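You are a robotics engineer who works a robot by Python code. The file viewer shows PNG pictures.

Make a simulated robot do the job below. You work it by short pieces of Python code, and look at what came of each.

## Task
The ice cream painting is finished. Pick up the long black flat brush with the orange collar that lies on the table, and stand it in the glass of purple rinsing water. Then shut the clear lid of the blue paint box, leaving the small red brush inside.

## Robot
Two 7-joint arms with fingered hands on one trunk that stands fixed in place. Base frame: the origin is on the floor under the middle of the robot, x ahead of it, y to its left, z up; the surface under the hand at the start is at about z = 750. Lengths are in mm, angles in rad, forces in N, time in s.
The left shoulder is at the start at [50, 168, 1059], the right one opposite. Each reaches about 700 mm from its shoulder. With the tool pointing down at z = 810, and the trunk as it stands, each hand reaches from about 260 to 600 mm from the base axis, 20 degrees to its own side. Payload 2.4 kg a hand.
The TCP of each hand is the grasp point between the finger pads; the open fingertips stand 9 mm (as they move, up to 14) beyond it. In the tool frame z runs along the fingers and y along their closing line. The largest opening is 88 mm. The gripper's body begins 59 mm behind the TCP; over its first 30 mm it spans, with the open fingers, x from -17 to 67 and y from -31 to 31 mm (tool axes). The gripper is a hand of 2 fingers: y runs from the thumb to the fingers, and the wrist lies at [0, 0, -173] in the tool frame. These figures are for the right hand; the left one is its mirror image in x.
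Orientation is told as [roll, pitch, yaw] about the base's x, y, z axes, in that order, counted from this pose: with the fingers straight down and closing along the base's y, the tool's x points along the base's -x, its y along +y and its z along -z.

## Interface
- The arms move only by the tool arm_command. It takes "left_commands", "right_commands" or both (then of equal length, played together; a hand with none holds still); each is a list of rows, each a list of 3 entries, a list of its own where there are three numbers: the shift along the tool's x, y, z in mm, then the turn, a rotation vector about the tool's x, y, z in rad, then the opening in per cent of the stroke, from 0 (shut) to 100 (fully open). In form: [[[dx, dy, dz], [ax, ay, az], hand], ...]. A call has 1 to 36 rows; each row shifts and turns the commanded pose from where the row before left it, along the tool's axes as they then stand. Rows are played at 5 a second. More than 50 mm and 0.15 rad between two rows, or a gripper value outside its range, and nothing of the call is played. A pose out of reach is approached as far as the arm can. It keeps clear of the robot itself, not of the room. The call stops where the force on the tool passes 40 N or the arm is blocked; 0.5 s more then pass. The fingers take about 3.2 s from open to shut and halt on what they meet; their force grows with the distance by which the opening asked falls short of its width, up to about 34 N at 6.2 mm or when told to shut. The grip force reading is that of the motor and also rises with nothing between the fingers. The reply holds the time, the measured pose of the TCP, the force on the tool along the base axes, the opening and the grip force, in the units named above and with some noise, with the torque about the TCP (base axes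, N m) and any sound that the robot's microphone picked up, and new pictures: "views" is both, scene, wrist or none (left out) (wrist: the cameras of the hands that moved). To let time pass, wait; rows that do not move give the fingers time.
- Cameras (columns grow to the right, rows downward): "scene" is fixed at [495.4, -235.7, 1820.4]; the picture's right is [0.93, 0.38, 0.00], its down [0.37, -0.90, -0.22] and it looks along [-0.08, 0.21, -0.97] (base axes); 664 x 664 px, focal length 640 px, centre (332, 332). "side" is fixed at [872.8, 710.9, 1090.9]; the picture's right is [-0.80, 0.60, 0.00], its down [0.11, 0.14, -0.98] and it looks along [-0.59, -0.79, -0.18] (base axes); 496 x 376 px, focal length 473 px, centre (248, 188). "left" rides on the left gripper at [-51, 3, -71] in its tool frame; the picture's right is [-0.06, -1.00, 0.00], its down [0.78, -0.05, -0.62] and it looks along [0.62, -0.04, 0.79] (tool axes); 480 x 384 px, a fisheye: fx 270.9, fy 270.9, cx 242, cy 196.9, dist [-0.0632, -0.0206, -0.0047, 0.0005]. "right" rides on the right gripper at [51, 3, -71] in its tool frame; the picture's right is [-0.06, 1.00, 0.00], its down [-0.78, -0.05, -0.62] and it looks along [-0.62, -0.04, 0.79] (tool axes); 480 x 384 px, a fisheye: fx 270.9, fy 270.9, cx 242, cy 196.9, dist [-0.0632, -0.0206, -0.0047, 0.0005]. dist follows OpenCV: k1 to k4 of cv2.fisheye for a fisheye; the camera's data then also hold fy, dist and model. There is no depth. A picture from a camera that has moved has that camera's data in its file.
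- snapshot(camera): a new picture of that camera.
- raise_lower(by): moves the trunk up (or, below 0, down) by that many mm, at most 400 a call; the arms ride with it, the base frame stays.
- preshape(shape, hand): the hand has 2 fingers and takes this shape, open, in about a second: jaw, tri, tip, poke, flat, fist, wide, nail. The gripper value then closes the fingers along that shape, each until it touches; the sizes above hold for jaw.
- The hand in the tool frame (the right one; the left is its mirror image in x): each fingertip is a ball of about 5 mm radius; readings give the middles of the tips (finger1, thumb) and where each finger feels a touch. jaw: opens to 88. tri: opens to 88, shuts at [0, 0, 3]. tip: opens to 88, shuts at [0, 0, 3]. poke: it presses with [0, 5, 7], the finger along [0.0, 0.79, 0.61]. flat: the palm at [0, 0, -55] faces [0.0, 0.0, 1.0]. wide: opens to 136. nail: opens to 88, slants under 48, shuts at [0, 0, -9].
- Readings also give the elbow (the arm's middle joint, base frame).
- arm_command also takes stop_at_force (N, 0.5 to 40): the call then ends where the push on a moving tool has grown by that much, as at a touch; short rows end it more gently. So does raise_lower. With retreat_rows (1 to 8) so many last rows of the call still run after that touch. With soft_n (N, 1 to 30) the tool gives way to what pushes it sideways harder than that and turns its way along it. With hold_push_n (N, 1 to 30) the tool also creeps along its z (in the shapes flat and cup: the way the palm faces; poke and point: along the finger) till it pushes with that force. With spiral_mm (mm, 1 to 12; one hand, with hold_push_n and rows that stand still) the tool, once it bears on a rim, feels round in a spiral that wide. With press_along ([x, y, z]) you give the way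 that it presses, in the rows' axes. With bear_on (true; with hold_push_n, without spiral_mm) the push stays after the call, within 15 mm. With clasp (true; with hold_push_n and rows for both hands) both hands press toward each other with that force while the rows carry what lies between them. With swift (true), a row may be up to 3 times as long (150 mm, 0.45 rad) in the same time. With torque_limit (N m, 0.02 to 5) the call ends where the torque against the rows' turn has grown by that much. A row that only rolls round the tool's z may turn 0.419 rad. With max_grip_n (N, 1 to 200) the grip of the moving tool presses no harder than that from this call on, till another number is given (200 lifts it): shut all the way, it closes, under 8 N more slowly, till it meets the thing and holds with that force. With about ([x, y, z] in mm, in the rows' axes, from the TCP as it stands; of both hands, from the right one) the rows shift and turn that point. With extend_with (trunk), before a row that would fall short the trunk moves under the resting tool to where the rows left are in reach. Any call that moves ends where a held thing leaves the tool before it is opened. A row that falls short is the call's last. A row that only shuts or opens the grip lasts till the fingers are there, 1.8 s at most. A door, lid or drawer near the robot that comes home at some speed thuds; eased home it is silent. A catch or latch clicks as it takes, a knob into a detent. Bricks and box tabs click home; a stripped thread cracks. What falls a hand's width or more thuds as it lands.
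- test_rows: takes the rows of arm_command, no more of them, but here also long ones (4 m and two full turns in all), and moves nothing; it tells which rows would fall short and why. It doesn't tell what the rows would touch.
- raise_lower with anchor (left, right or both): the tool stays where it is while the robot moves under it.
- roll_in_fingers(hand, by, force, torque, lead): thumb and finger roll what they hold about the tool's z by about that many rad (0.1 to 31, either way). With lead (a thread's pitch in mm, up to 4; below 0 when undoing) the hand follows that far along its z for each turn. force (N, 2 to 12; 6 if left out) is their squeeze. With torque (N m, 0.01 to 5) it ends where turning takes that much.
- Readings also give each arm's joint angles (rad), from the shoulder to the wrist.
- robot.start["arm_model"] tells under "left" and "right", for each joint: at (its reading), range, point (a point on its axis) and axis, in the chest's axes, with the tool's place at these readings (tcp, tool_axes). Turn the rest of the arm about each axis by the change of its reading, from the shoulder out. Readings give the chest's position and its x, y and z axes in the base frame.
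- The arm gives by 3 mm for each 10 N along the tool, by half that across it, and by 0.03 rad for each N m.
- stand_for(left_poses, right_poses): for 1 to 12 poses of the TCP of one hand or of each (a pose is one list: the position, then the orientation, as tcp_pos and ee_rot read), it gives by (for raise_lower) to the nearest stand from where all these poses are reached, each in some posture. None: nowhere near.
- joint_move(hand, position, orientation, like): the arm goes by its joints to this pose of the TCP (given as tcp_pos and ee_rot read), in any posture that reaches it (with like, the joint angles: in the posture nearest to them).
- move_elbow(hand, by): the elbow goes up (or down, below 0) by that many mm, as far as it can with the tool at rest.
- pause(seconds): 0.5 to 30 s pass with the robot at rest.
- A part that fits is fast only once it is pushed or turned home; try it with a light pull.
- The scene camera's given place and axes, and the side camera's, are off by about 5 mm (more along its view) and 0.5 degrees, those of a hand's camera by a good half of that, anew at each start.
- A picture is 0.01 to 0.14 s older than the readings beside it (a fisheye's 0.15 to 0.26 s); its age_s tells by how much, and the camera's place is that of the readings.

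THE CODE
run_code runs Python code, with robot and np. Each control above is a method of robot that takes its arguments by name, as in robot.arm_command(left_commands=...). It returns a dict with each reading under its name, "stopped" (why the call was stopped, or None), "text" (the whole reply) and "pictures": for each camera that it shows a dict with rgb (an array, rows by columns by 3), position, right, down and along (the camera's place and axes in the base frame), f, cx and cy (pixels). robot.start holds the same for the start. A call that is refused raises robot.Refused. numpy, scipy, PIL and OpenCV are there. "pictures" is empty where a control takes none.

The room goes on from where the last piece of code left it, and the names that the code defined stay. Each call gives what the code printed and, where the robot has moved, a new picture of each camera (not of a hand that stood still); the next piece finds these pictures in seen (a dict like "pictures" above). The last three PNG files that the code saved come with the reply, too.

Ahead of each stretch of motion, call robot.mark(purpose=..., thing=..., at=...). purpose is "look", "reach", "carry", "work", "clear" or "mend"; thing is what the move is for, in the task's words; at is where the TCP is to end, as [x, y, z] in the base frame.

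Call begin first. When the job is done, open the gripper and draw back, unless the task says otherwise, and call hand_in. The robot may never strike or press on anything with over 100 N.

Request:
begin()

```text
The code runs in /workdir/runs/start0.
time_s: 0.0
left_tcp_pos: [370.9, 85.9, 1156.9]
left_ee_rot: [0.001, 0.003, 0.0]
left_wrist_force: [-0.3, -0.1, -0.7]
left_moment: [0.0, 0.02, -0.01]
left_gripper_width: 88.0
left_grip_force: 0.1
left_shape: jaw
left_fingertips: [[-0.4, 49.5, 3.8], [0.1, -50.1, 3.0]]
left_joint angles: [2.339, 0.496, -1.471, 1.449, -1.012, 2.009, -0.461]
left_elbow: [247.7, 272.3, 1210.8]
right_tcp_pos: [382.4, -154.3, 1135.3]
right_ee_rot: [0.002, 0.0, 0.0]
right_wrist_force: [-0.1, -0.2, 0.6]
right_moment: [-0.03, 0.02, -0.03]
right_gripper_width: 88.2
right_grip_force: 0.2
right_shape: jaw
right_fingertips: [[-0.5, 49.2, 4.0], [-0.9, -49.0, 3.0]]
right_joint angles: [2.316, 0.698, -1.527, 1.534, 2.065, -2.011, -0.613]
right_elbow: [234.6, -320.0, 1191.9]
trunk travel left (down, up): [-290.0, 560.0]
chest position: [34.4, -0.0, 1061.3]
chest axes: [[0.9922, -0.0002, -0.1244], [0.0002, 1.0, 0.0003], [0.1244, -0.0003, 0.9922]]
at 0 s; pictures: scene, right, left, side
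```

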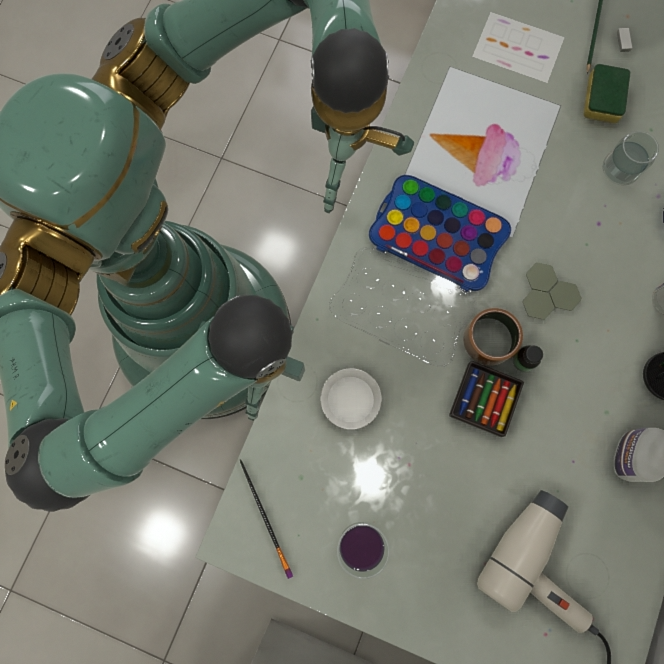

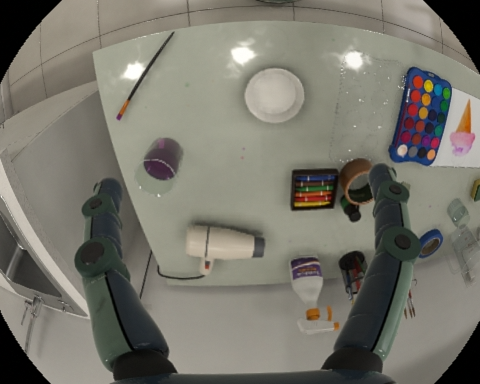

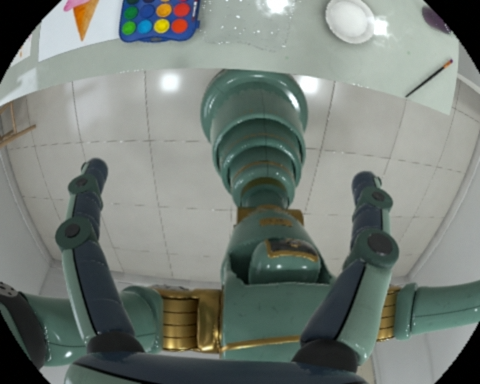

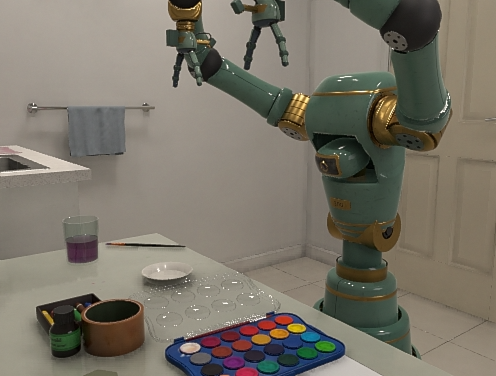

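```python
import numpy as np, cv2
from PIL import Image
S=robot.start
print(S.keys())
for k,p in S['pictures'].items():
    print(k,{a:(b if a!='rgb' else b.shape) for a,b in p.items()})
print(S['arm_model'])
def crop(p,box,sc,name):
    im=Image.fromarray(p['rgb']).crop(box); im=im.resize((im.width*sc,im.height*sc),Image.BICUBIC); im.save(name)
P=S['pictures']
crop(P['scene'],(220,430,420,600),5,'a.png')
crop(P['scene'],(310,160,550,400),4,'b.png')
crop(P['side'],(30,200,370,376),4,'c.png')
```

```text
dict_keys(['stopped', 'text', 'time_s', 'left_tcp_pos', 'left_ee_rot', 'left_wrist_force', 'left_moment', 'left_gripper_width', 'left_grip_force', 'left_shape', 'left_fingertips', 'left_joint angles', 'left_elbow', 'right_tcp_pos', 'right_ee_rot', 'right_wrist_force', 'right_moment', 'right_gripper_width', 'right_grip_force', 'right_shape', 'right_fingertips', 'right_joint angles', 'right_elbow', 'trunk travel left (down, up)', 'chest position', 'chest axes', 'pictures', 'arm_model'])
scene {'position': array([ 495.4, -235.7, 1820.4]), 'right': array([0.9258, 0.3781, 0.    ]), 'down': array([ 0.3685, -0.9023, -0.2239]), 'along': array([-0.0846,  0.2073, -0.9746]), 'f': 640.5, 'cx': 332.0, 'cy': 332.0, 'age_s': 0.027, 'rgb': (664, 664, 3)}
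right {'position': array([ 331.4, -152.5, 1206. ]), 'right': array([ 0.0615,  0.9981, -0.0011]), 'down': array([ 0.7839, -0.0475,  0.6191]), 'along': array([ 0.6178, -0.0389, -0.7853]), 'f': 270.9, 'cx': 242.0, 'cy': 196.9, 'fy': 270.9, 'dist': array([-0.0632, -0.0206, -0.0047,  0.0005]), 'model': 'fisheye', 'age_s': 0.252, 'rgb': (384, 480, 3)}
left {'position': array([ 422.7,   88.3, 1227.7]), 'right': array([ 6.120e-02, -9.981e-01, -9.000e-04]), 'down': array([-0.7846, -0.0486,  0.6182]), 'along': array([-0.617 , -0.0371, -0.7861]), 'f': 270.9, 'cx': 242.0, 'cy': 196.9, 'fy': 270.9, 'dist': array([-0.0632, -0.0206, -0.0047,  0.0005]), 'model': 'fisheye', 'age_s': 0.211, 'rgb': (384, 480, 3)}
side {'position': array([ 872.8,  710.9, 1090.9]), 'right': array([-0.8014,  0.5982,  0.    ]), 'down': array([ 0.1061,  0.1422, -0.9841]), 'along': array([-0.5887, -0.7887, -0.1774]), 'f': 472.9, 'cx': 248.0, 'cy': 188.0, 'age_s': 0.022, 'rgb': (376, 496, 3)}
{'left': {'at': [2.33909, 0.49532, -1.47219, 1.44845, -1.01142, 2.00957, -0.46077], 'range': [[-1.15192, 2.96706], [-0.40143, 2.56563], [-2.56563, 2.56563], [0.03491, 2.51327], [-2.86234, 2.86234], [-2.00713, 2.00713], [-3.00197, 3.00197]], 'point': [[15.9, 104.1, 0.0], [15.9, 168.2, 0.0], [67.1, 206.7, 49.8], [193.8, 272.7, 176.9], [237.6, 223.8, 230.1], [296.2, 86.2, 310.3], [303.2, 86.2, 255.8]], 'axis': [[0.0, -1.0, 0.0003], [-0.6977, 0.0003, 0.7164], [-0.6303, -0.4755, -0.6137], [0.7278, -0.0869, -0.6802], [-0.345, 0.8108, -0.4728], [0.8885, 0.4445, 0.1138], [-0.1272, 0.0002, 0.9919]], 'slides': [False, False, False, False, False, False, False], 'tcp': [318.2, 86.2, 138.7], 'tool_axes': [[-0.9919, 0.0002, -0.1272], [0.0002, 1.0, -0.0002], [0.1272, -0.0002, -0.9919]]}, 'right': {'at': [2.31535, 0.69848, -1.52699, 1.53449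, 2.06507, -2.01079, -0.61226], 'range': [[-1.15192, 2.96706], [-0.40143, 2.56563], [-2.56563, 2.56563], [0.03491, 2.51327], [-2.86234, 2.86234], [-2.00713, 2.00713], [-3.00197, 3.00197]], 'point': [[15.9, -103.4, 0.1], [15.9, -167.5, 0.1], [61.4, -219.6, 42.4], [179.8, -320.3, 153.9], [231.6, -279.5, 206.7], [309.9, -153.7, 289.5], [316.9, -153.8, 234.9]], 'axis': [[0.0, -1.0, 0.0003], [0.6804, -0.0003, -0.7328], [0.5611, -0.643, 0.5213], [-0.7004, -0.0333, 0.713], [0.4612, 0.7413, 0.4876], [0.8118, -0.5743, 0.1053], [0.1276, -0.0015, -0.9918]], 'slides': [False, False, False, False, False, False, False], 'tcp': [331.9, -154.0, 117.8], 'tool_axes': [[-0.9918, -0.0005, -0.1276], [-0.0003, 1.0, -0.0015], [0.1276, -0.0015, -0.9918]]}}
at 0 s; pictures: a.png, b.png, c.png
```

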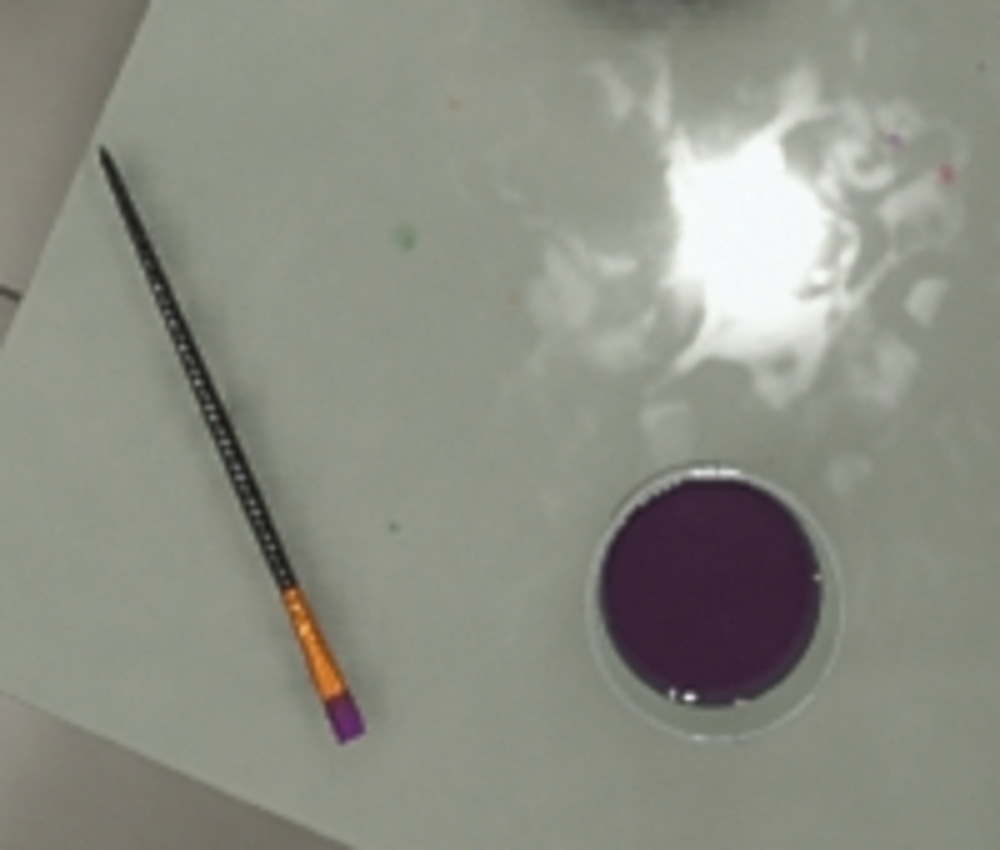

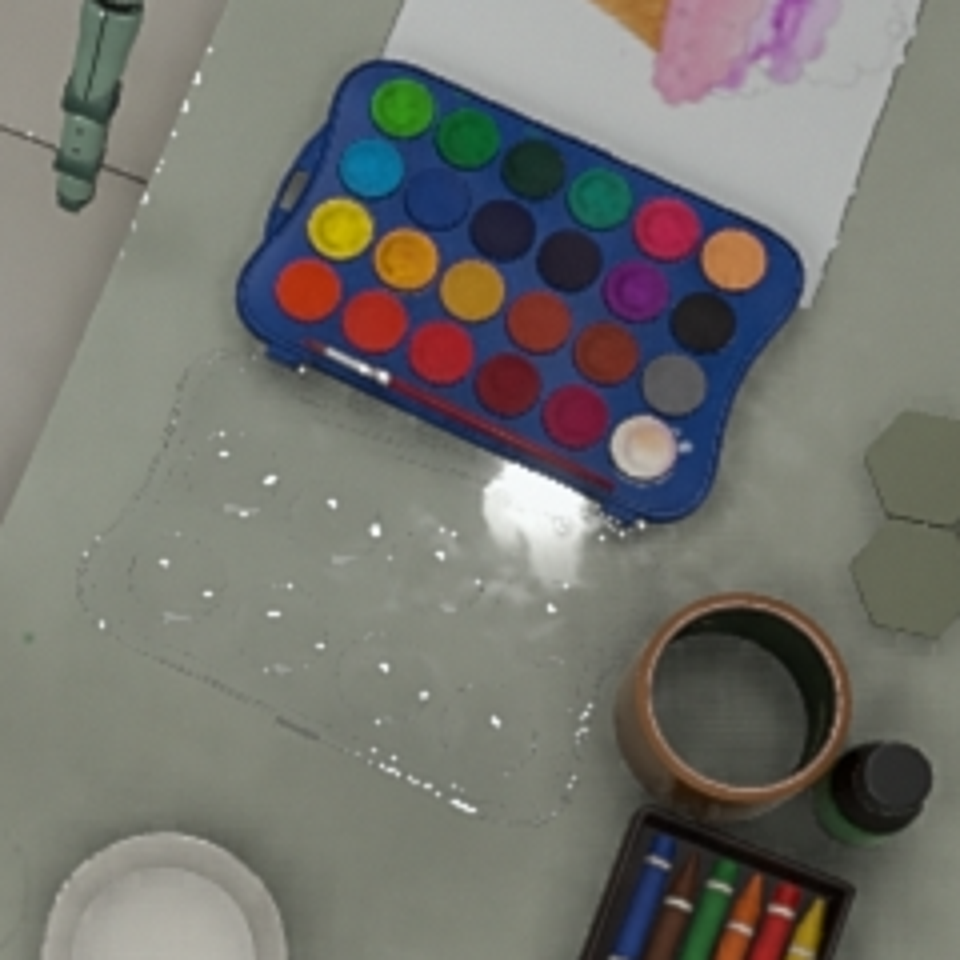

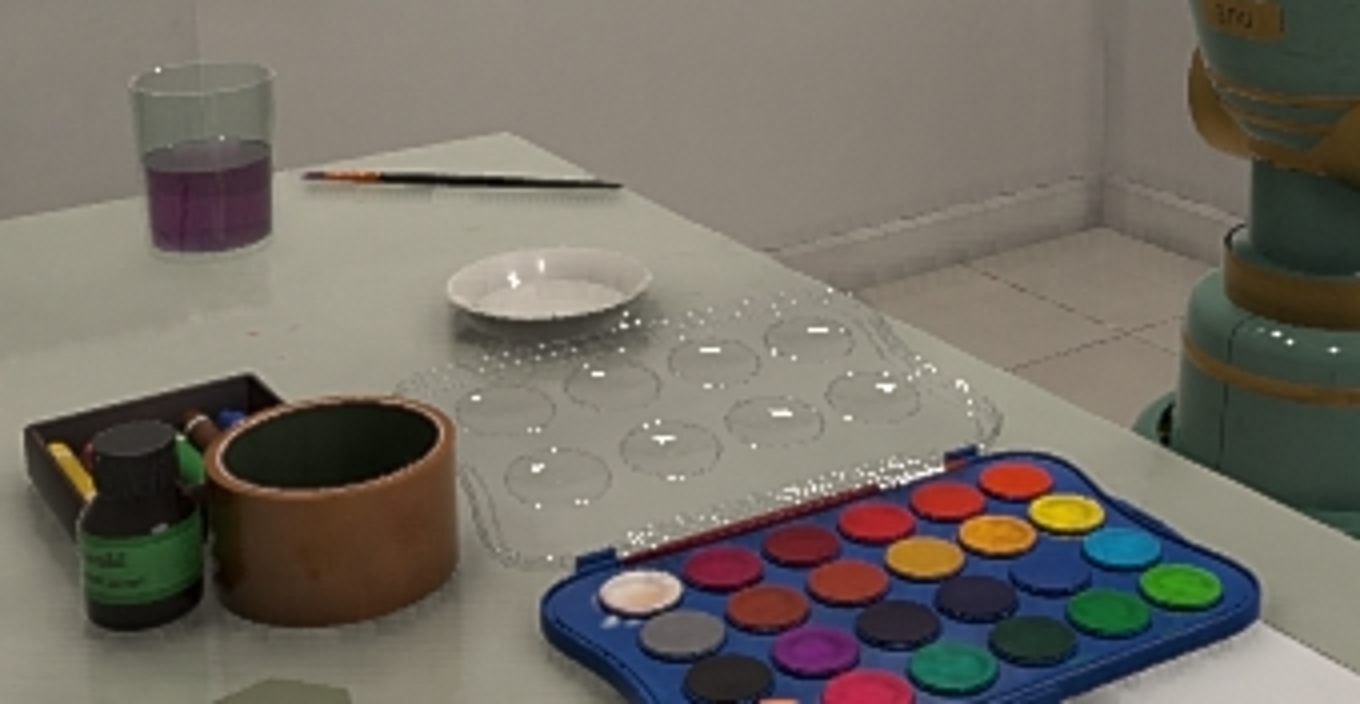

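```python
from scipy.spatial.transform import Rotation as Rot
np.set_printoptions(precision=2,suppress=True)
def ray(p,u,v):
    if p.get('model')=='fisheye':
        K=np.array([[p['f'],0,p['cx']],[0,p['fy'],p['cy']],[0,0,1.]])
        x=(u-p['cx'])/p['f'];y=(v-p['cy'])/p['fy'];td=np.hypot(x,y);k=p['dist'];t=td
        for _ in range(30):
            t-= (t*(1+k[0]*t**2+k[1]*t**4+k[2]*t**6+k[3]*t**8)-td)/(1+3*k[0]*t**2+5*k[1]*t**4+7*k[2]*t**6+9*k[3]*t**8)
        s=np.sin(t)/max(td,1e-9); d=np.array([x*s,y*s,np.cos(t)])
    else:
        d=np.array([(u-p['cx'])/p['f'],(v-p['cy'])/p['f'],1.])
    w=d[0]*np.array(p['right'])+d[1]*np.array(p['down'])+d[2]*np.array(p['along'])
    return np.array(p['position'],float),w/np.linalg.norm(w)
def proj(p,X):
    d=np.atleast_2d(np.array(X,float))-p['position']
    c=np.stack([d@p['right'],d@p['down'],d@p['along']],1)
    if p.get('model')=='fisheye':
        r=np.hypot(c[:,0],c[:,1]);t=np.arctan2(r,c[:,2]);k=p['dist']
        td=t*(1+k[0]*t**2+k[1]*t**4+k[2]*t**6+k[3]*t**8)
        o=np.stack([p['cx']+p['f']*td*c[:,0]/r,p['cy']+p['fy']*td*c[:,1]/r],1)
    else: o=np.stack([p['cx']+p['f']*c[:,0]/c[:,2],p['cy']+p['f']*c[:,1]/c[:,2]],1)
    return o.squeeze()
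def onz(p,u,v,z):
    o,d=ray(p,u,v);return o+d*(z-o[2])/d[2]
def tri(*obs):
    A=np.zeros((3,3));b=np.zeros(3);rs=[ray(*o) for o in obs]
    for o,d in rs:
        M=np.eye(3)-np.outer(d,d);A+=M;b+=M@o
    X=np.linalg.solve(A,b)
    return X,[round(float(np.linalg.norm(np.cross(X-o,d))),1) for o,d in rs]
sc,sd,rc,lc=P['scene'],P['side'],P['right'],P['left']
A=lambda x,y:(sc,220+x/5,430+y/5)
B=lambda x,y:(sc,310+x/4,160+y/4)
C=lambda x,y:(sd,30+x/4,200+y/4)
print('tail',tri(A(102,148),C(624,186)))
print('tip',tri(A(352,738),C(302,177)))
print('collar',tri(A(289,590),C(380,178)))
print('white',tri(B(643,447),C(641,592)))
print('red',tri(B(307,290),C(1016,480)))
print('green',tri(B(403,107),C(1181,585)))
print('yellow',tri(B(340,228),C(1066,512)))
print('corner',tri((sc,197,557),C(506,132)))
crop(rc,(90,10,250,210),5,'a.png')
crop(rc,(310,30,470,230),5,'b.png')
crop(lc,(100,0,480,120),3,'c.png')
```

```text
tail (array([ 339.95, -261.37,  748.77]), [5.0, 5.0])
tip (array([ 487.59, -399.1 ,  748.31]), [4.6, 4.6])
collar (array([ 451.4 , -365.45,  749.15]), [4.9, 4.9])
white (array([582.05, 182.29, 760.09]), [4.2, 4.2])
red (array([422.04, 195.  , 759.59]), [3.1, 3.1])
green (array([430.95, 291.85, 761.19]), [2.7, 2.7])
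yellow (array([425.33, 227.37, 760.39]), [2.9, 2.9])
corner (array([ 337.38, -427.  ,  745.07]), [5.0, 5.0])
at 0 s; pictures: a.png, b.png, c.png
```

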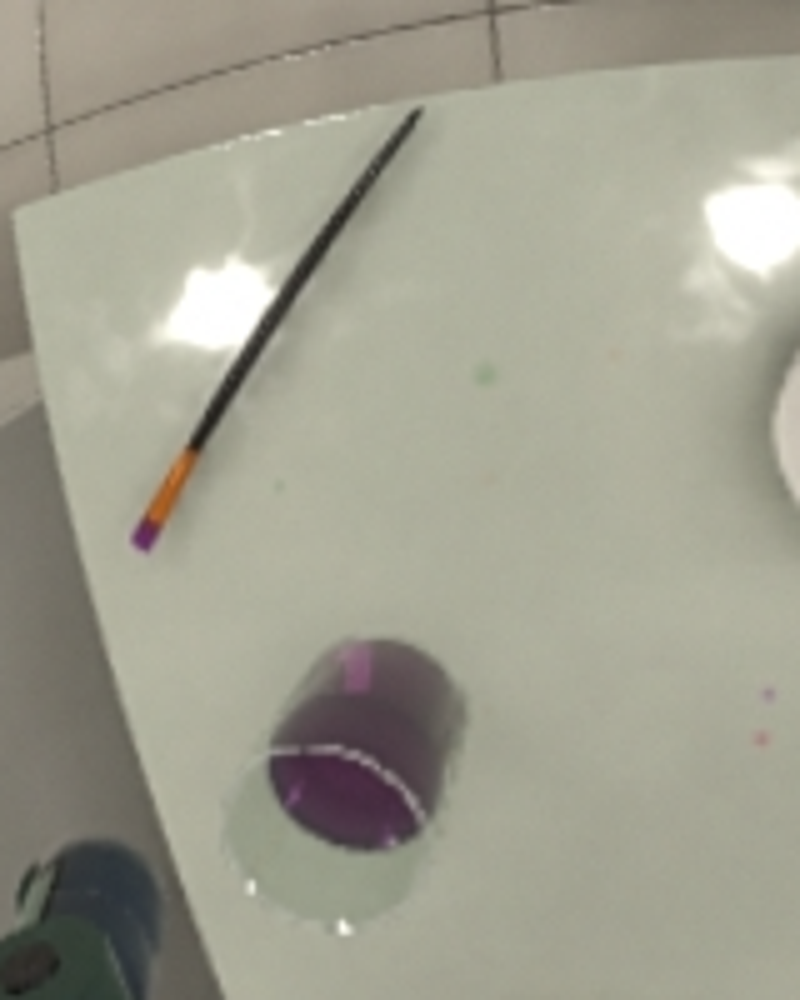

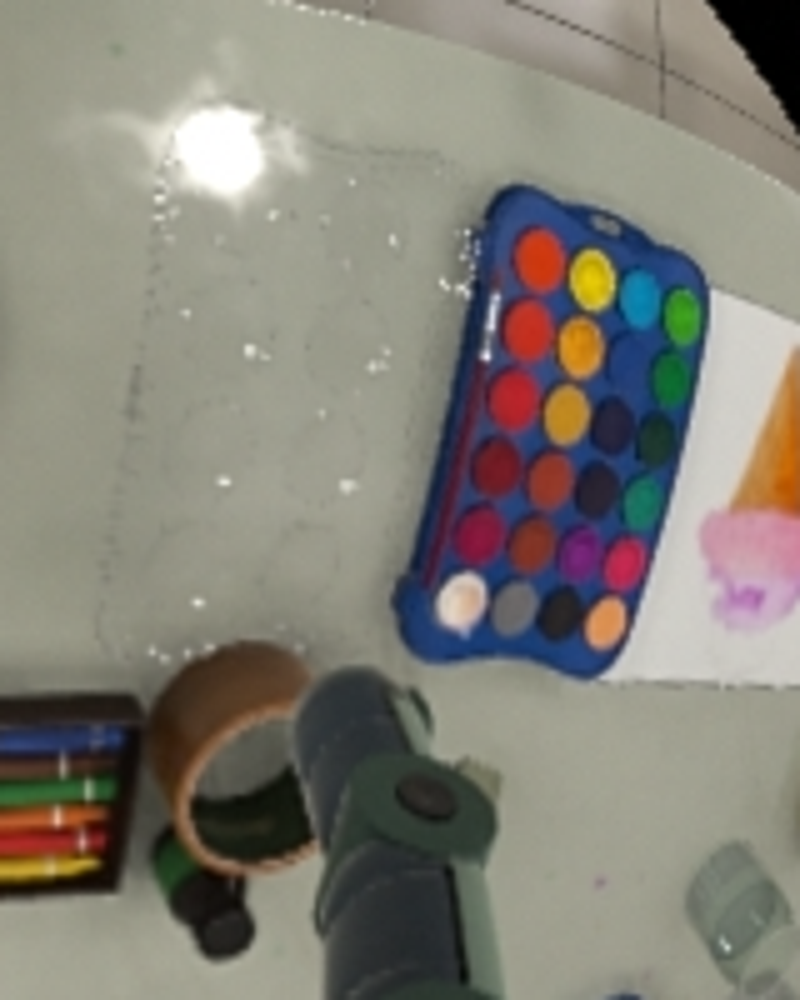

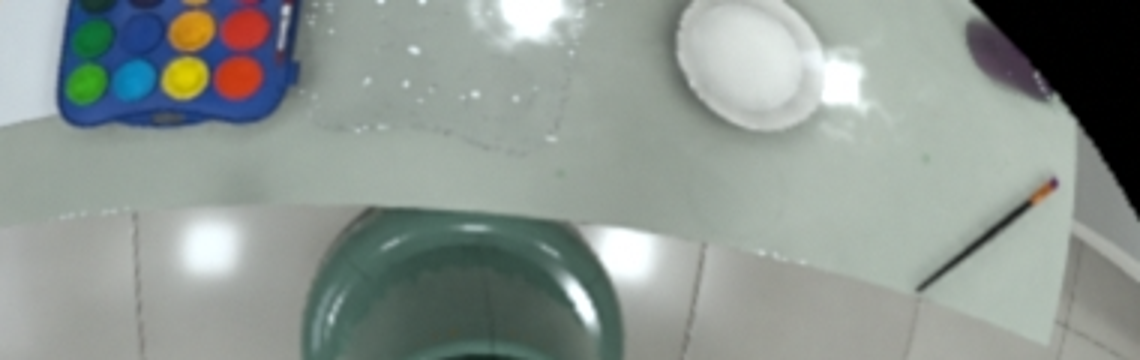

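```python
from scipy.optimize import least_squares
D=lambda x,y:('right',90+x/5,10+y/5)
E=lambda x,y:('right',310+x/5,30+y/5)
F=lambda x,y:('left',100+x/3,y/3)
a=lambda x,y:('scene',220+x/5,430+y/5)
b=lambda x,y:('scene',310+x/4,160+y/4)
c=lambda x,y:('side',30+x/4,200+y/4)
obs={
'tail':[a(102,148),c(624,186),D(421,108),F(918,290)],
'tip':[a(352,738),c(302,177),D(139,549),F(1057,180)],
'collar':[a(289,590),c(380,178),D(194,450),F(1032,201)],
'white':[b(643,447),c(641,592),E(461,600)],
'red':[b(307,290),c(1016,480),E(540,260),F(239,77)],
'green':[b(403,107),c(1181,585),E(682,316),F(87,83)],
'yellow':[b(340,228),c(1066,512),E(593,279),F(185,77)],
'cyan':[b(371,168),c(1121,547),E(641,298),F(134,80)],
'peach':[b(734,259),E(606,622)],
'orange':[b(406,259),c(997,535),E(581,346),F(191,31)],
'gray':[b(674,384),c(682,634),E(514,607)],
'corner':[('scene',197,557),c(506,132),D(14,210),F(1051,346)],
'spot':[a(405,238),D(485,374),F(926,159)],
'spot2':[a(946,174),D(762,739),c(253,333)],
'spot3':[b(28,638),E(117,48),F(560,174)],
}
def adj(p,x):
    q=dict(p);R=Rot.from_rotvec(x[3:6]).as_matrix()
    q['position']=p['position']+x[:3]
    for k in('right','down','along'):q[k]=R@p[k]
    return q
names=['scene','side','right','left']
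def BA(obs,cams,sig):
    ks=list(obs);ns=list(cams)
    X0=np.concatenate([tri(*[(cams[n],u,v) for n,u,v in obs[k]])[0] for k in ks])
    def res(x):
        cs={n:adj(cams[n],x[6*i:6*i+6]) for i,n in enumerate(ns)};X=x[6*len(ns):].reshape(-1,3);r=[]
        for j,k in enumerate(ks):
            for n,u,v in obs[k]: r+=list((proj(cs[n],X[j])-[u,v])/0.5)
        for i,n in enumerate(ns): r+=list(x[6*i:6*i+3]/sig[n][0])+list(x[6*i+3:6*i+6]/sig[n][1])
        return np.array(r)
    s=least_squares(res,np.r_[np.zeros(6*len(ns)),X0],x_scale='jac')
    return {n:adj(cams[n],s.x[6*i:6*i+6]) for i,n in enumerate(ns)},dict(zip(ks,s.x[6*len(ns):].reshape(-1,3))),s
cs,X,s=BA(obs,{n:P[n] for n in names},{'scene':(5,.007),'side':(5,.007),'right':(2.5,.005),'left':(2.5,.005)})
print(s.cost,s.x[:24].reshape(4,6)*[1,1,1,1000,1000,1000])
for k in X:print(k,X[k])
```

```text
8.314667587433743 [[-2.29  2.35 -1.06 -2.35  6.43 -0.39]
 [ 1.31  2.77  1.28 -3.87  0.7   0.87]
 [ 0.87  0.43 -1.23  2.92 -0.43 -1.76]
 [-0.63 -1.71  1.18 -1.1  -0.64  0.98]]
tail [ 335.65 -263.27  752.65]
tip [ 483.19 -400.2   752.7 ]
collar [ 447.4  -366.7   753.68]
white [576.42 178.99 760.  ]
red [416.02 191.91 760.26]
green [424.22 288.57 760.61]
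yellow [418.99 224.3  760.69]
cyan [421.48 256.42 760.75]
peach [584.77 276.18 759.85]
orange [450.8  221.92 760.21]
gray [579.26 211.33 760.05]
corner [ 332.61 -428.26  750.33]
spot [ 438.44 -252.92  748.25]
spot2 [ 594.2  -167.05  750.23]
spot3 [360.84   3.35 746.82]
at 0 s; pictures: none, as the robot has not moved
```

```python
camx={n:s.x[6*i:6*i+6].copy() for i,n in enumerate(names)}
Sc,Sd,Rc,Lc=[cs[n] for n in names]
W=lambda t:(cs[t[0]],t[1],t[2])
print('rim',tri(W(a(715,602)),W(c(203,79)),W(D(324,835))))
print('water',tri(W(a(711,591)),W(c(207,155))))
print('base',onz(*W(c(211,243)),750))
print('rim w',onz(*W(a(587,602)),845),onz(*W(a(844,602)),845))
def over(p,box,scale,name,curves):
    im=np.array(Image.fromarray(p['rgb']).crop(box).resize(((box[2]-box[0])*scale,(box[3]-box[1])*scale),Image.BICUBIC))
    for cv in curves:
        uv=(np.atleast_2d(proj(p,cv))-box[:2])*scale
        for q in uv: cv2.circle(im,(int(q[0]),int(q[1])),2,(255,0,0),-1)
    Image.fromarray(im).save(name)
# average several snapshots for less grain
def avg(cam,n=6):
    ims=[]
    for i in range(n):
        r=robot.snapshot(camera=cam);p=r['pictures'][cam];ims.append(p['rgb'].astype(float))
    q=dict(p);q['rgb']=np.clip(np.mean(ims,0),0,255).astype(np.uint8);return q
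Sc2=adj(avg('scene'),camx['scene']);Sd2=adj(avg('side'),camx['side'])
def ortho(p,z,x0,x1,y0,y1,sc,name,enh=None):
    # picture: right = -y, up = +x
    ys=np.arange(y1,y0,-1/sc);xs=np.arange(x1,x0,-1/sc)
    YY,XX=np.meshgrid(ys,xs);uv=proj(p,np.stack([XX.ravel(),YY.ravel(),np.full(XX.size,z)],1))-0.5
    im=cv2.remap(p['rgb'],uv[:,0].reshape(XX.shape).astype('f4'),uv[:,1].reshape(XX.shape).astype('f4'),cv2.INTER_CUBIC)
    if enh: im=np.clip((im.astype(float)-enh[0])*255/(enh[1]-enh[0]),0,255).astype(np.uint8)
    for x in range(int(np.ceil(x0/20))*20,x1,20):
        r=int((x1-x)*sc);cv2.line(im,(0,r),(12,r),(255,0,0),1);cv2.putText(im,str(x),(14,r+4),0,.4,(255,0,0))
    for y in range(int(np.ceil(y0/20))*20,y1,20):
        r=int((y1-y)*sc);cv2.line(im,(r,0),(r,12),(255,0,0),1);cv2.putText(im,str(y),(r-10,24),0,.4,(255,0,0))
    Image.fromarray(im).save(name);return im
ortho(Sc2,760,350,660,-20,330,3,'a.png',(70,190))
crop(Sd2,(110,255,360,376),6,'b.png')
circ=lambda c,r,n=36:np.array([[c[0]+r*np.cos(t),c[1]+r*np.sin(t),c[2]] for t in np.linspace(0,2*np.pi,n)])
crop(Sd2,(50,205,200,285),8,'c.png')
```

```text
rim (array([ 565.93, -312.27,  843.93]), [0.7, 0.8, 1.1])
water (array([ 567.13, -312.65,  801.56]), [0.3, 0.3])
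base [ 566.8  -315.98  750.  ]
rim w [ 532.1  -325.74  845.  ] [ 600.93 -297.61  845.  ]
at 0 s; pictures: a.png, b.png, c.png
```

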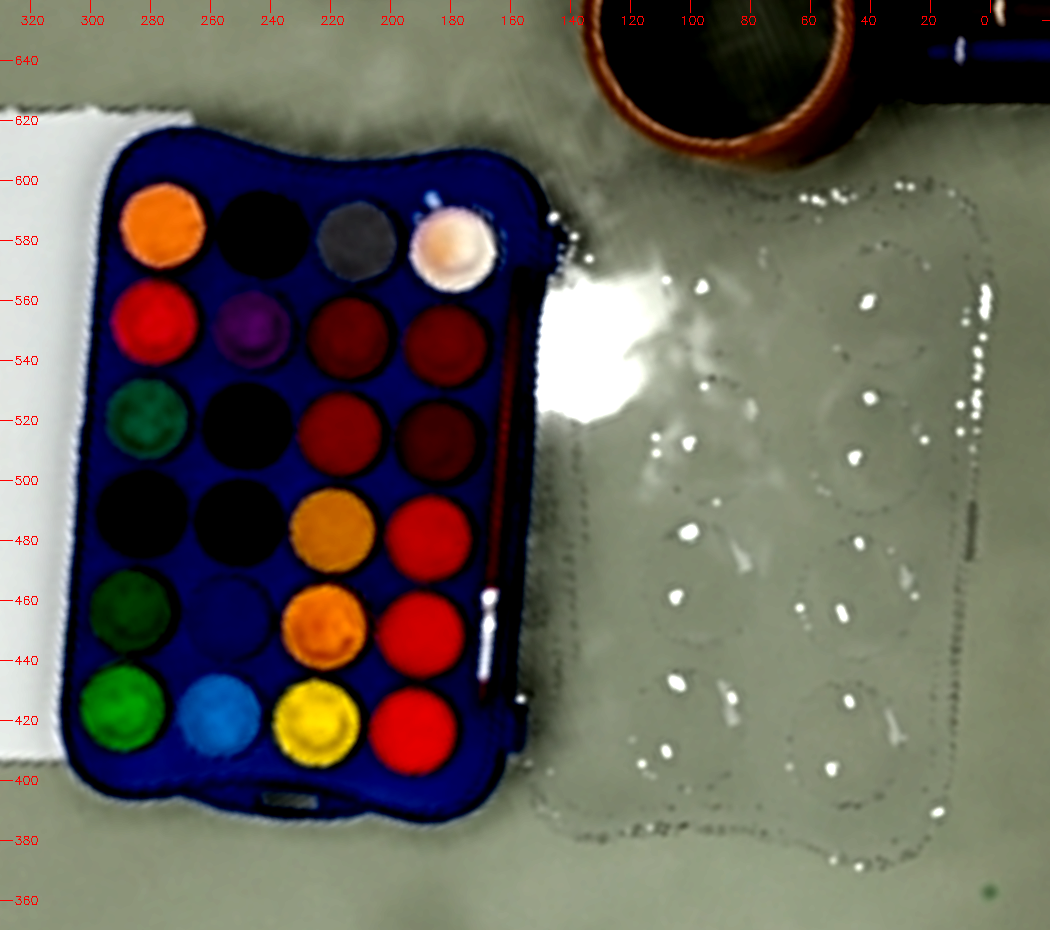

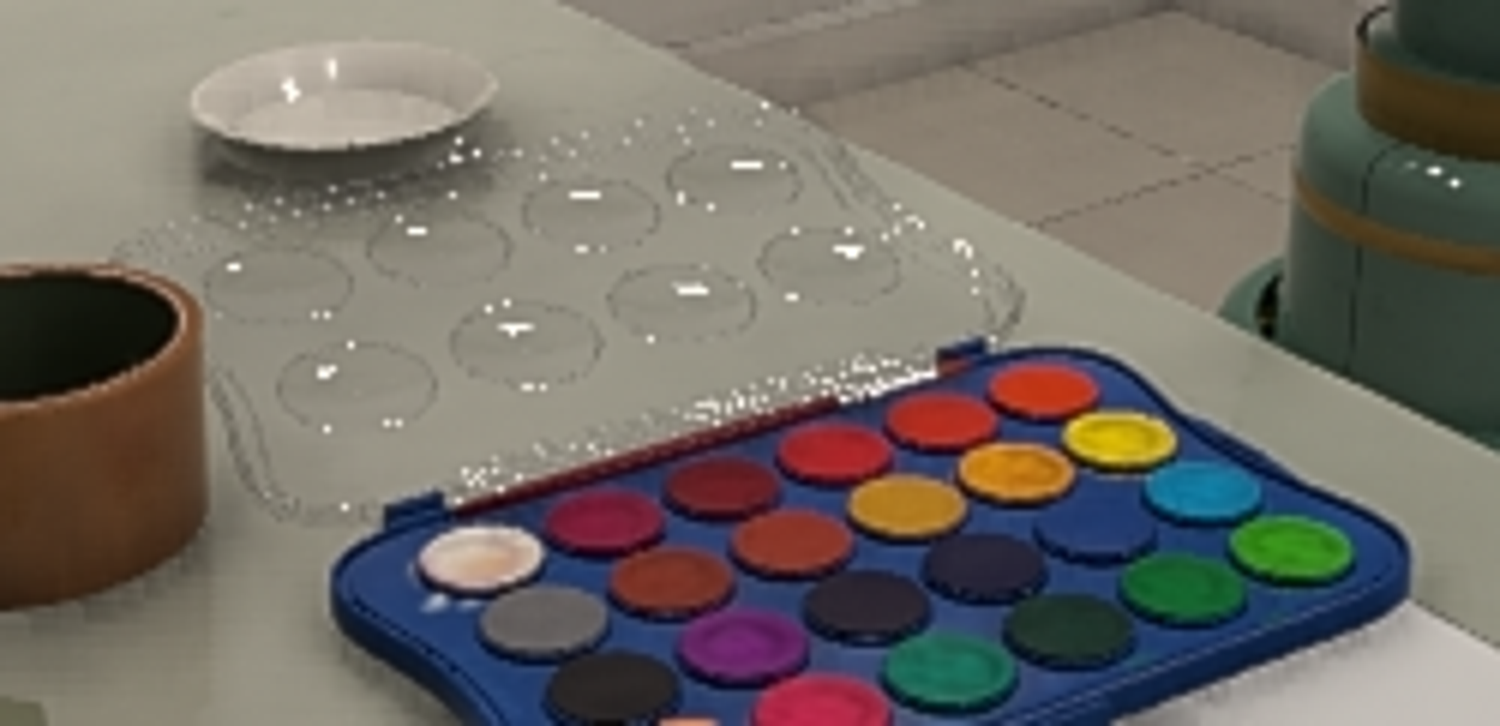

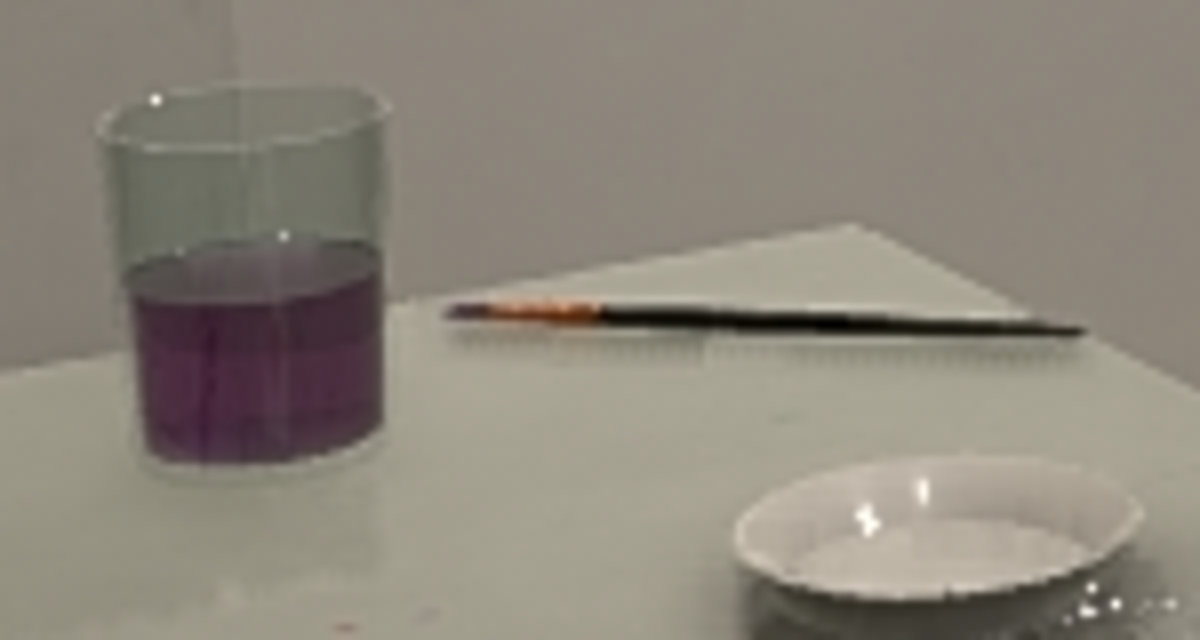

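```python
G=lambda x,y:(Sd2,110+x/6,255+y/6)
def O(px,py):
    uv=proj(Sc2,[660-py/3,330-px/3,760]);return (Sc2,*uv)
print('hinge near',tri(G(961,349),O(515,730)))
print('hinge far',tri(G(414,503),O(553,250)))
print('well',tri(G(735,179),O(848,745)))
print('well',tri(G(440,250),O(872,450)))
print('well',tri(G(682,302),O(700,585)))
for z in (755,765,775,785):
    print(z,[onz(*G(*q),z)[:2] for q in [(279,284),(440,250),(591,213),(735,179),(357,386),(526,343),(682,302),(830,265)]])
ortho(Sd2,770,350,660,-20,330,3,'a.png',(70,170))
ortho(Rc,770,350,660,-20,330,3,'b.png',(120,200))
ortho(Lc,770,350,660,-20,330,3,'c.png',(110,200))
```

```text
hinge near (array([416.63, 158.6 , 759.52]), [0.1, 0.1])
hinge far (array([576.37, 145.98, 759.81]), [0.4, 0.4])
well (array([412.1 ,  44.83, 770.67]), [0.5, 0.5])
well (array([509.13,  37.18, 770.07]), [0.9, 0.9])
well (array([465.02,  95.69, 763.54]), [0.2, 0.2])
755 [array([540.33,  -0.56]), array([491.15,   5.72]), array([440.18,   8.53]), array([388.97,  12.28]), array([553.02,  72.2 ]), array([503.52,  76.33]), array([454.22,  79.67]), array([405.08,  84.15])]
765 [array([550.23,  20.62]), array([502.5 ,  26.72]), array([453.05,  29.45]), array([403.36,  33.08]), array([562.55,  91.23]), array([514.51,  95.23]), array([466.67,  98.47]), array([418.99, 102.82])]
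775 [array([560.13,  41.8 ]), array([513.86,  47.72]), array([465.92,  50.36]), array([417.75,  53.88]), array([572.07, 110.25]), array([525.5 , 114.14]), array([479.12, 117.27]), array([432.9 , 121.49])]
785 [array([570.03,  62.98]), array([525.22,  68.71]), array([478.79,  71.27]), array([432.14,  74.69]), array([581.59, 129.27]), array([536.49, 133.04]), array([491.58, 136.08]), array([446.81, 140.16])]
at 0 s; pictures: a.png, b.png, c.png
```

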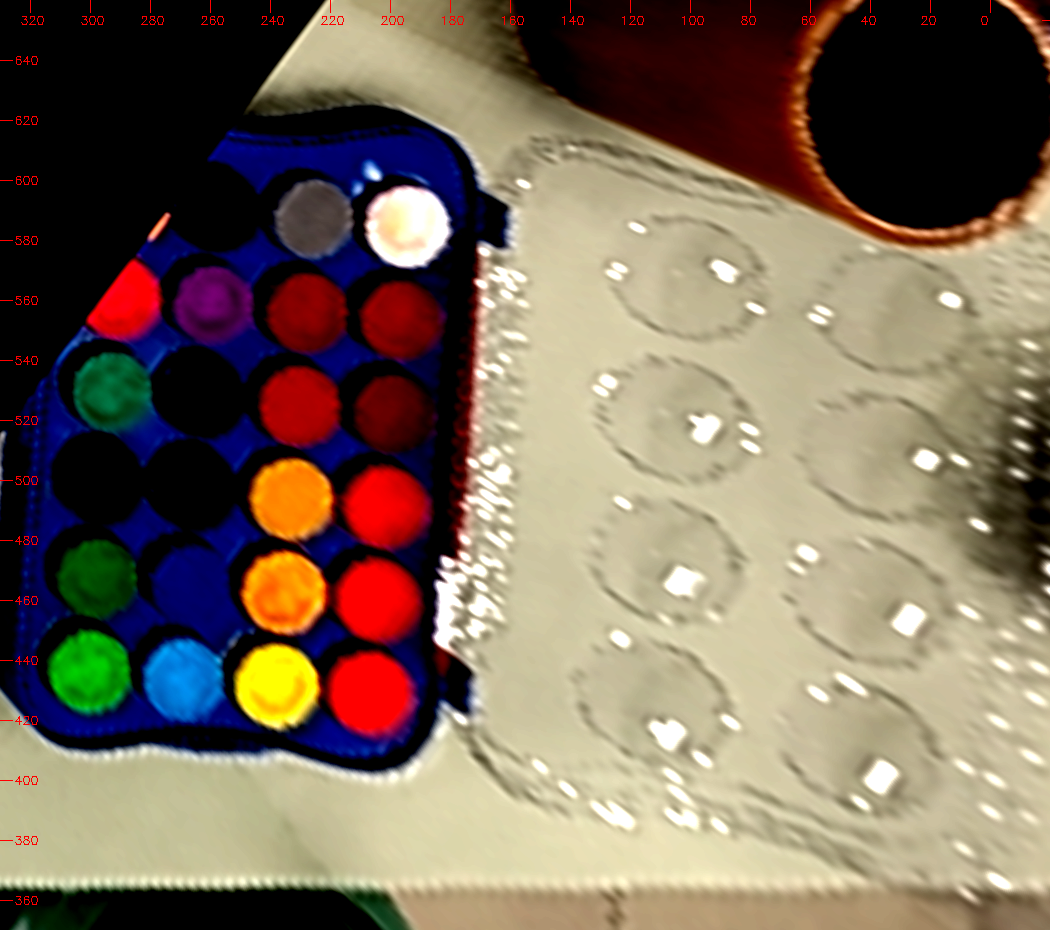

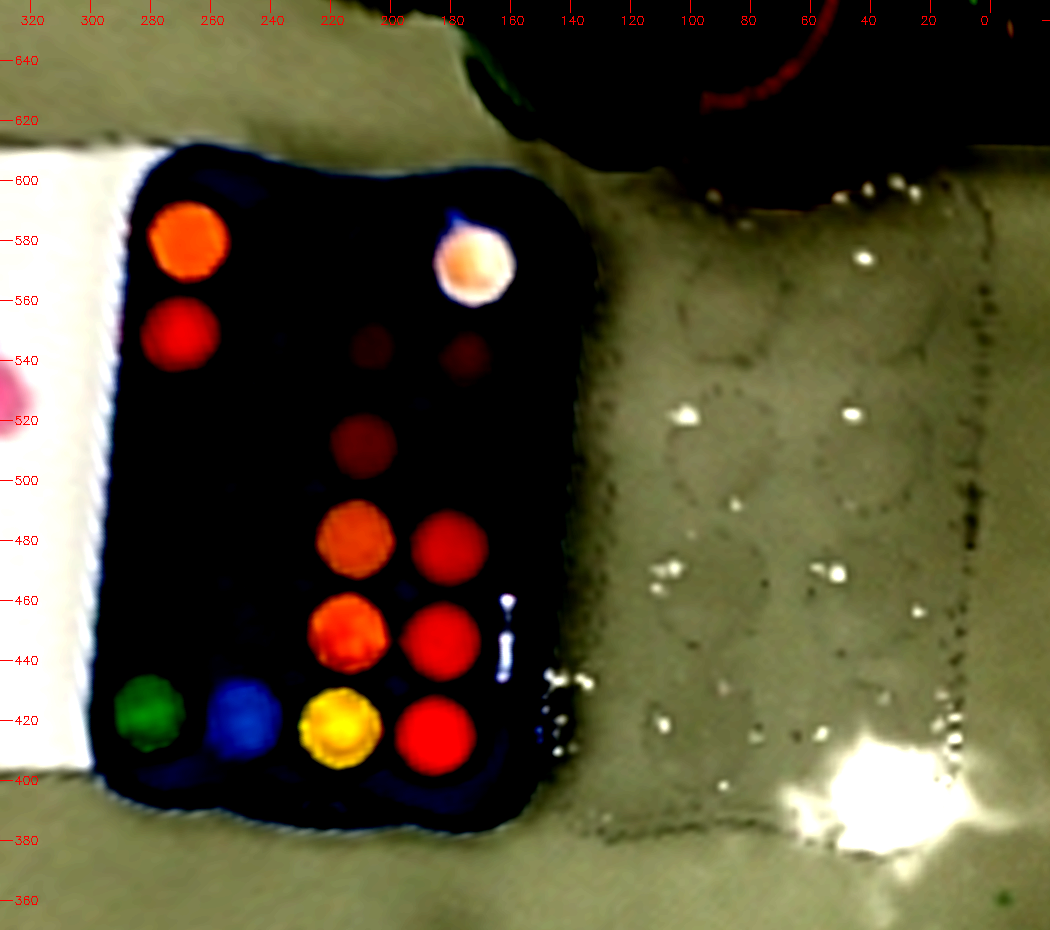

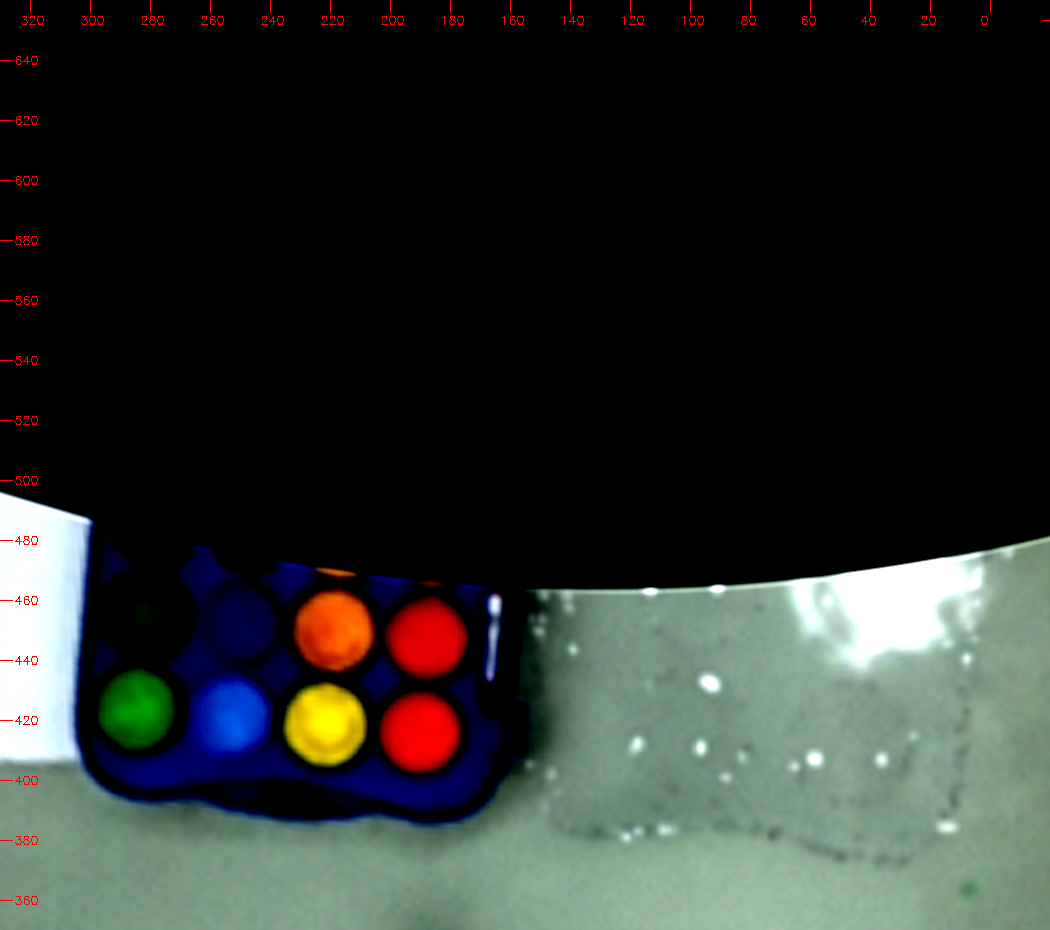

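```python
from scipy.spatial.transform import Slerp
R0=np.diag([-1.,1,-1])
def Rof(e): return Rot.from_euler('xyz',e).as_matrix()@R0
def Eof(R): return Rot.from_matrix(R@R0).as_euler('xyz')
last=dict(S)
def pose(h,r=None):
    r=r or last; return np.array(r[h+'_tcp_pos'],float),Rof(r[h+'_ee_rot'])
def rows(p,R,path):
    out=[]
    for q,Q,g in path:
        out.append([[float(v) for v in R.T@(q-p)],[float(v) for v in Rot.from_matrix(R.T@Q).as_rotvec()],float(g)]);p,R=q,Q
    return out
sm=lambda t:(lambda t:t*t*(3-2*t))(np.clip(t,0,1))
def slerp(Ra,Rb,t): return Ra@Rot.from_rotvec(Rot.from_matrix(Ra.T@Rb).as_rotvec()*t).as_matrix()
def line(p,R,q,Q,n,g,ease=True):
    f=sm if ease else (lambda t:t)
    return [(p+(np.array(q)-p)*f(i/n),slerp(R,Q,f(i/n)),g) for i in range(1,n+1)]
def mx(rw): return max(np.linalg.norm(r[0]) for r in rw),max(np.linalg.norm(r[1]) for r in rw),len(rw)
def go(h,path,**k):
    global last
    rw=rows(*pose(h),path);r=robot.arm_command(**{h+'_commands':rw},**k);last={**last,**r};print(r['text']);return r
tail,tip=X['tail'],X['tip'];u=(tip-tail);u[2]=0;u/=np.linalg.norm(u)
yaw=np.arctan2(u[1],u[0]);gp=tail+u*70;print(yaw,gp)
Rg=Rof([0,0,yaw])
p,R=pose('right')
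pre=np.array([gp[0],gp[1],800.])
path=line(p,R,pre,Rg,15,22)
print(mx(rows(p,R,path)));print(robot.test_rows(right_commands=rows(p,R,path))['text'])
gl=np.array([566.5,-312.5,750.])
for hd in (-20,0,20,40):
  for lean in (15,30):
    h=np.array([np.cos(np.radians(hd)),np.sin(np.radians(hd)),0]);L=np.radians(lean)
    Rf=Rof([0,np.pi/2-L,np.radians(hd-180)])
    tipf=gl+[0,0,8]-h*20;pf=tipf+Rf[:,0]*131
    pl=np.array([gp[0],gp[1],750.])
    pa=[(pre,Rg,22),(pl,Rg,22),(pre,Rg,0)]+[(pre+(pf+[0,0,110]-pre)*t,Rof([0,(np.pi/2-L)*t,yaw+(np.radians(hd-180)-yaw)*t]),0) for t in np.linspace(0.125,1,8)]+[(pf,Rf,0)]
    print(hd,lean,pf,Rf[:,2],robot.test_rows(right_commands=rows(p,R,pa))['text'])
crop(P['side'],(150,0,310,100),7,'a.png')
```

```text
-0.7481150691753763 [ 386.95 -310.89  752.65]
(np.float64(36.95407559826454), np.float64(0.07470092942968358), 15)
every row is in reach
right fingertips at the last pose, as now bent (base frame): [[419.0, -276.0, 796.0], [353.0, -348.0, 797.0]]
-20 15 [ 579.57 -317.26  884.54] [ 0.91 -0.33 -0.26] every row is in reach
right fingertips at the last pose, as now bent (base frame): [[566.0, -365.0, 884.0], [598.0, -273.0, 884.0]]
-20 30 [ 609.26 -328.06  871.45] [ 0.81 -0.3  -0.5 ] every row is in reach
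right fingertips at the last pose, as now bent (base frame): [[595.0, -376.0, 870.0], [627.0, -284.0, 870.0]]
0 15 [ 580.41 -312.5   884.54] [ 0.97  0.   -0.26] every row is in reach
right fingertips at the last pose, as now bent (base frame): [[583.0, -362.0, 884.0], [582.0, -264.0, 884.0]]
0 30 [ 612.   -312.5   871.45] [ 0.87  0.   -0.5 ] every row is in reach
right fingertips at the last pose, as now bent (base frame): [[615.0, -362.0, 870.0], [614.0, -264.0, 870.0]]
20 15 [ 579.57 -307.74  884.54] [ 0.91  0.33 -0.26] every row is in reach
right fingertips at the last pose, as now bent (base frame): [[599.0, -353.0, 884.0], [565.0, -262.0, 884.0]]
20 30 [ 609.26 -296.94  871.45] [ 0.81  0.3  -0.5 ] every row is in reach
right fingertips at the last pose, as now bent (base frame): [[628.0, -343.0, 870.0], [594.0, -251.0, 870.0]]
40 15 [ 577.15 -303.56  884.54] [ 0.74  0.62 -0.26] every row is in reach
right fingertips at the last pose, as now bent (base frame): [[611.0, -339.0, 884.0], [547.0, -265.0, 884.0]]
40 30 [ 601.36 -283.25  871.45] [ 0.66  0.56 -0.5 ] every row is in reach
right fingertips at the last pose, as now bent (base frame): [[635.0, -319.0, 870.0], [571.0, -245.0, 870.0]]
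at 0 s; pictures: scene, side, a.png
```

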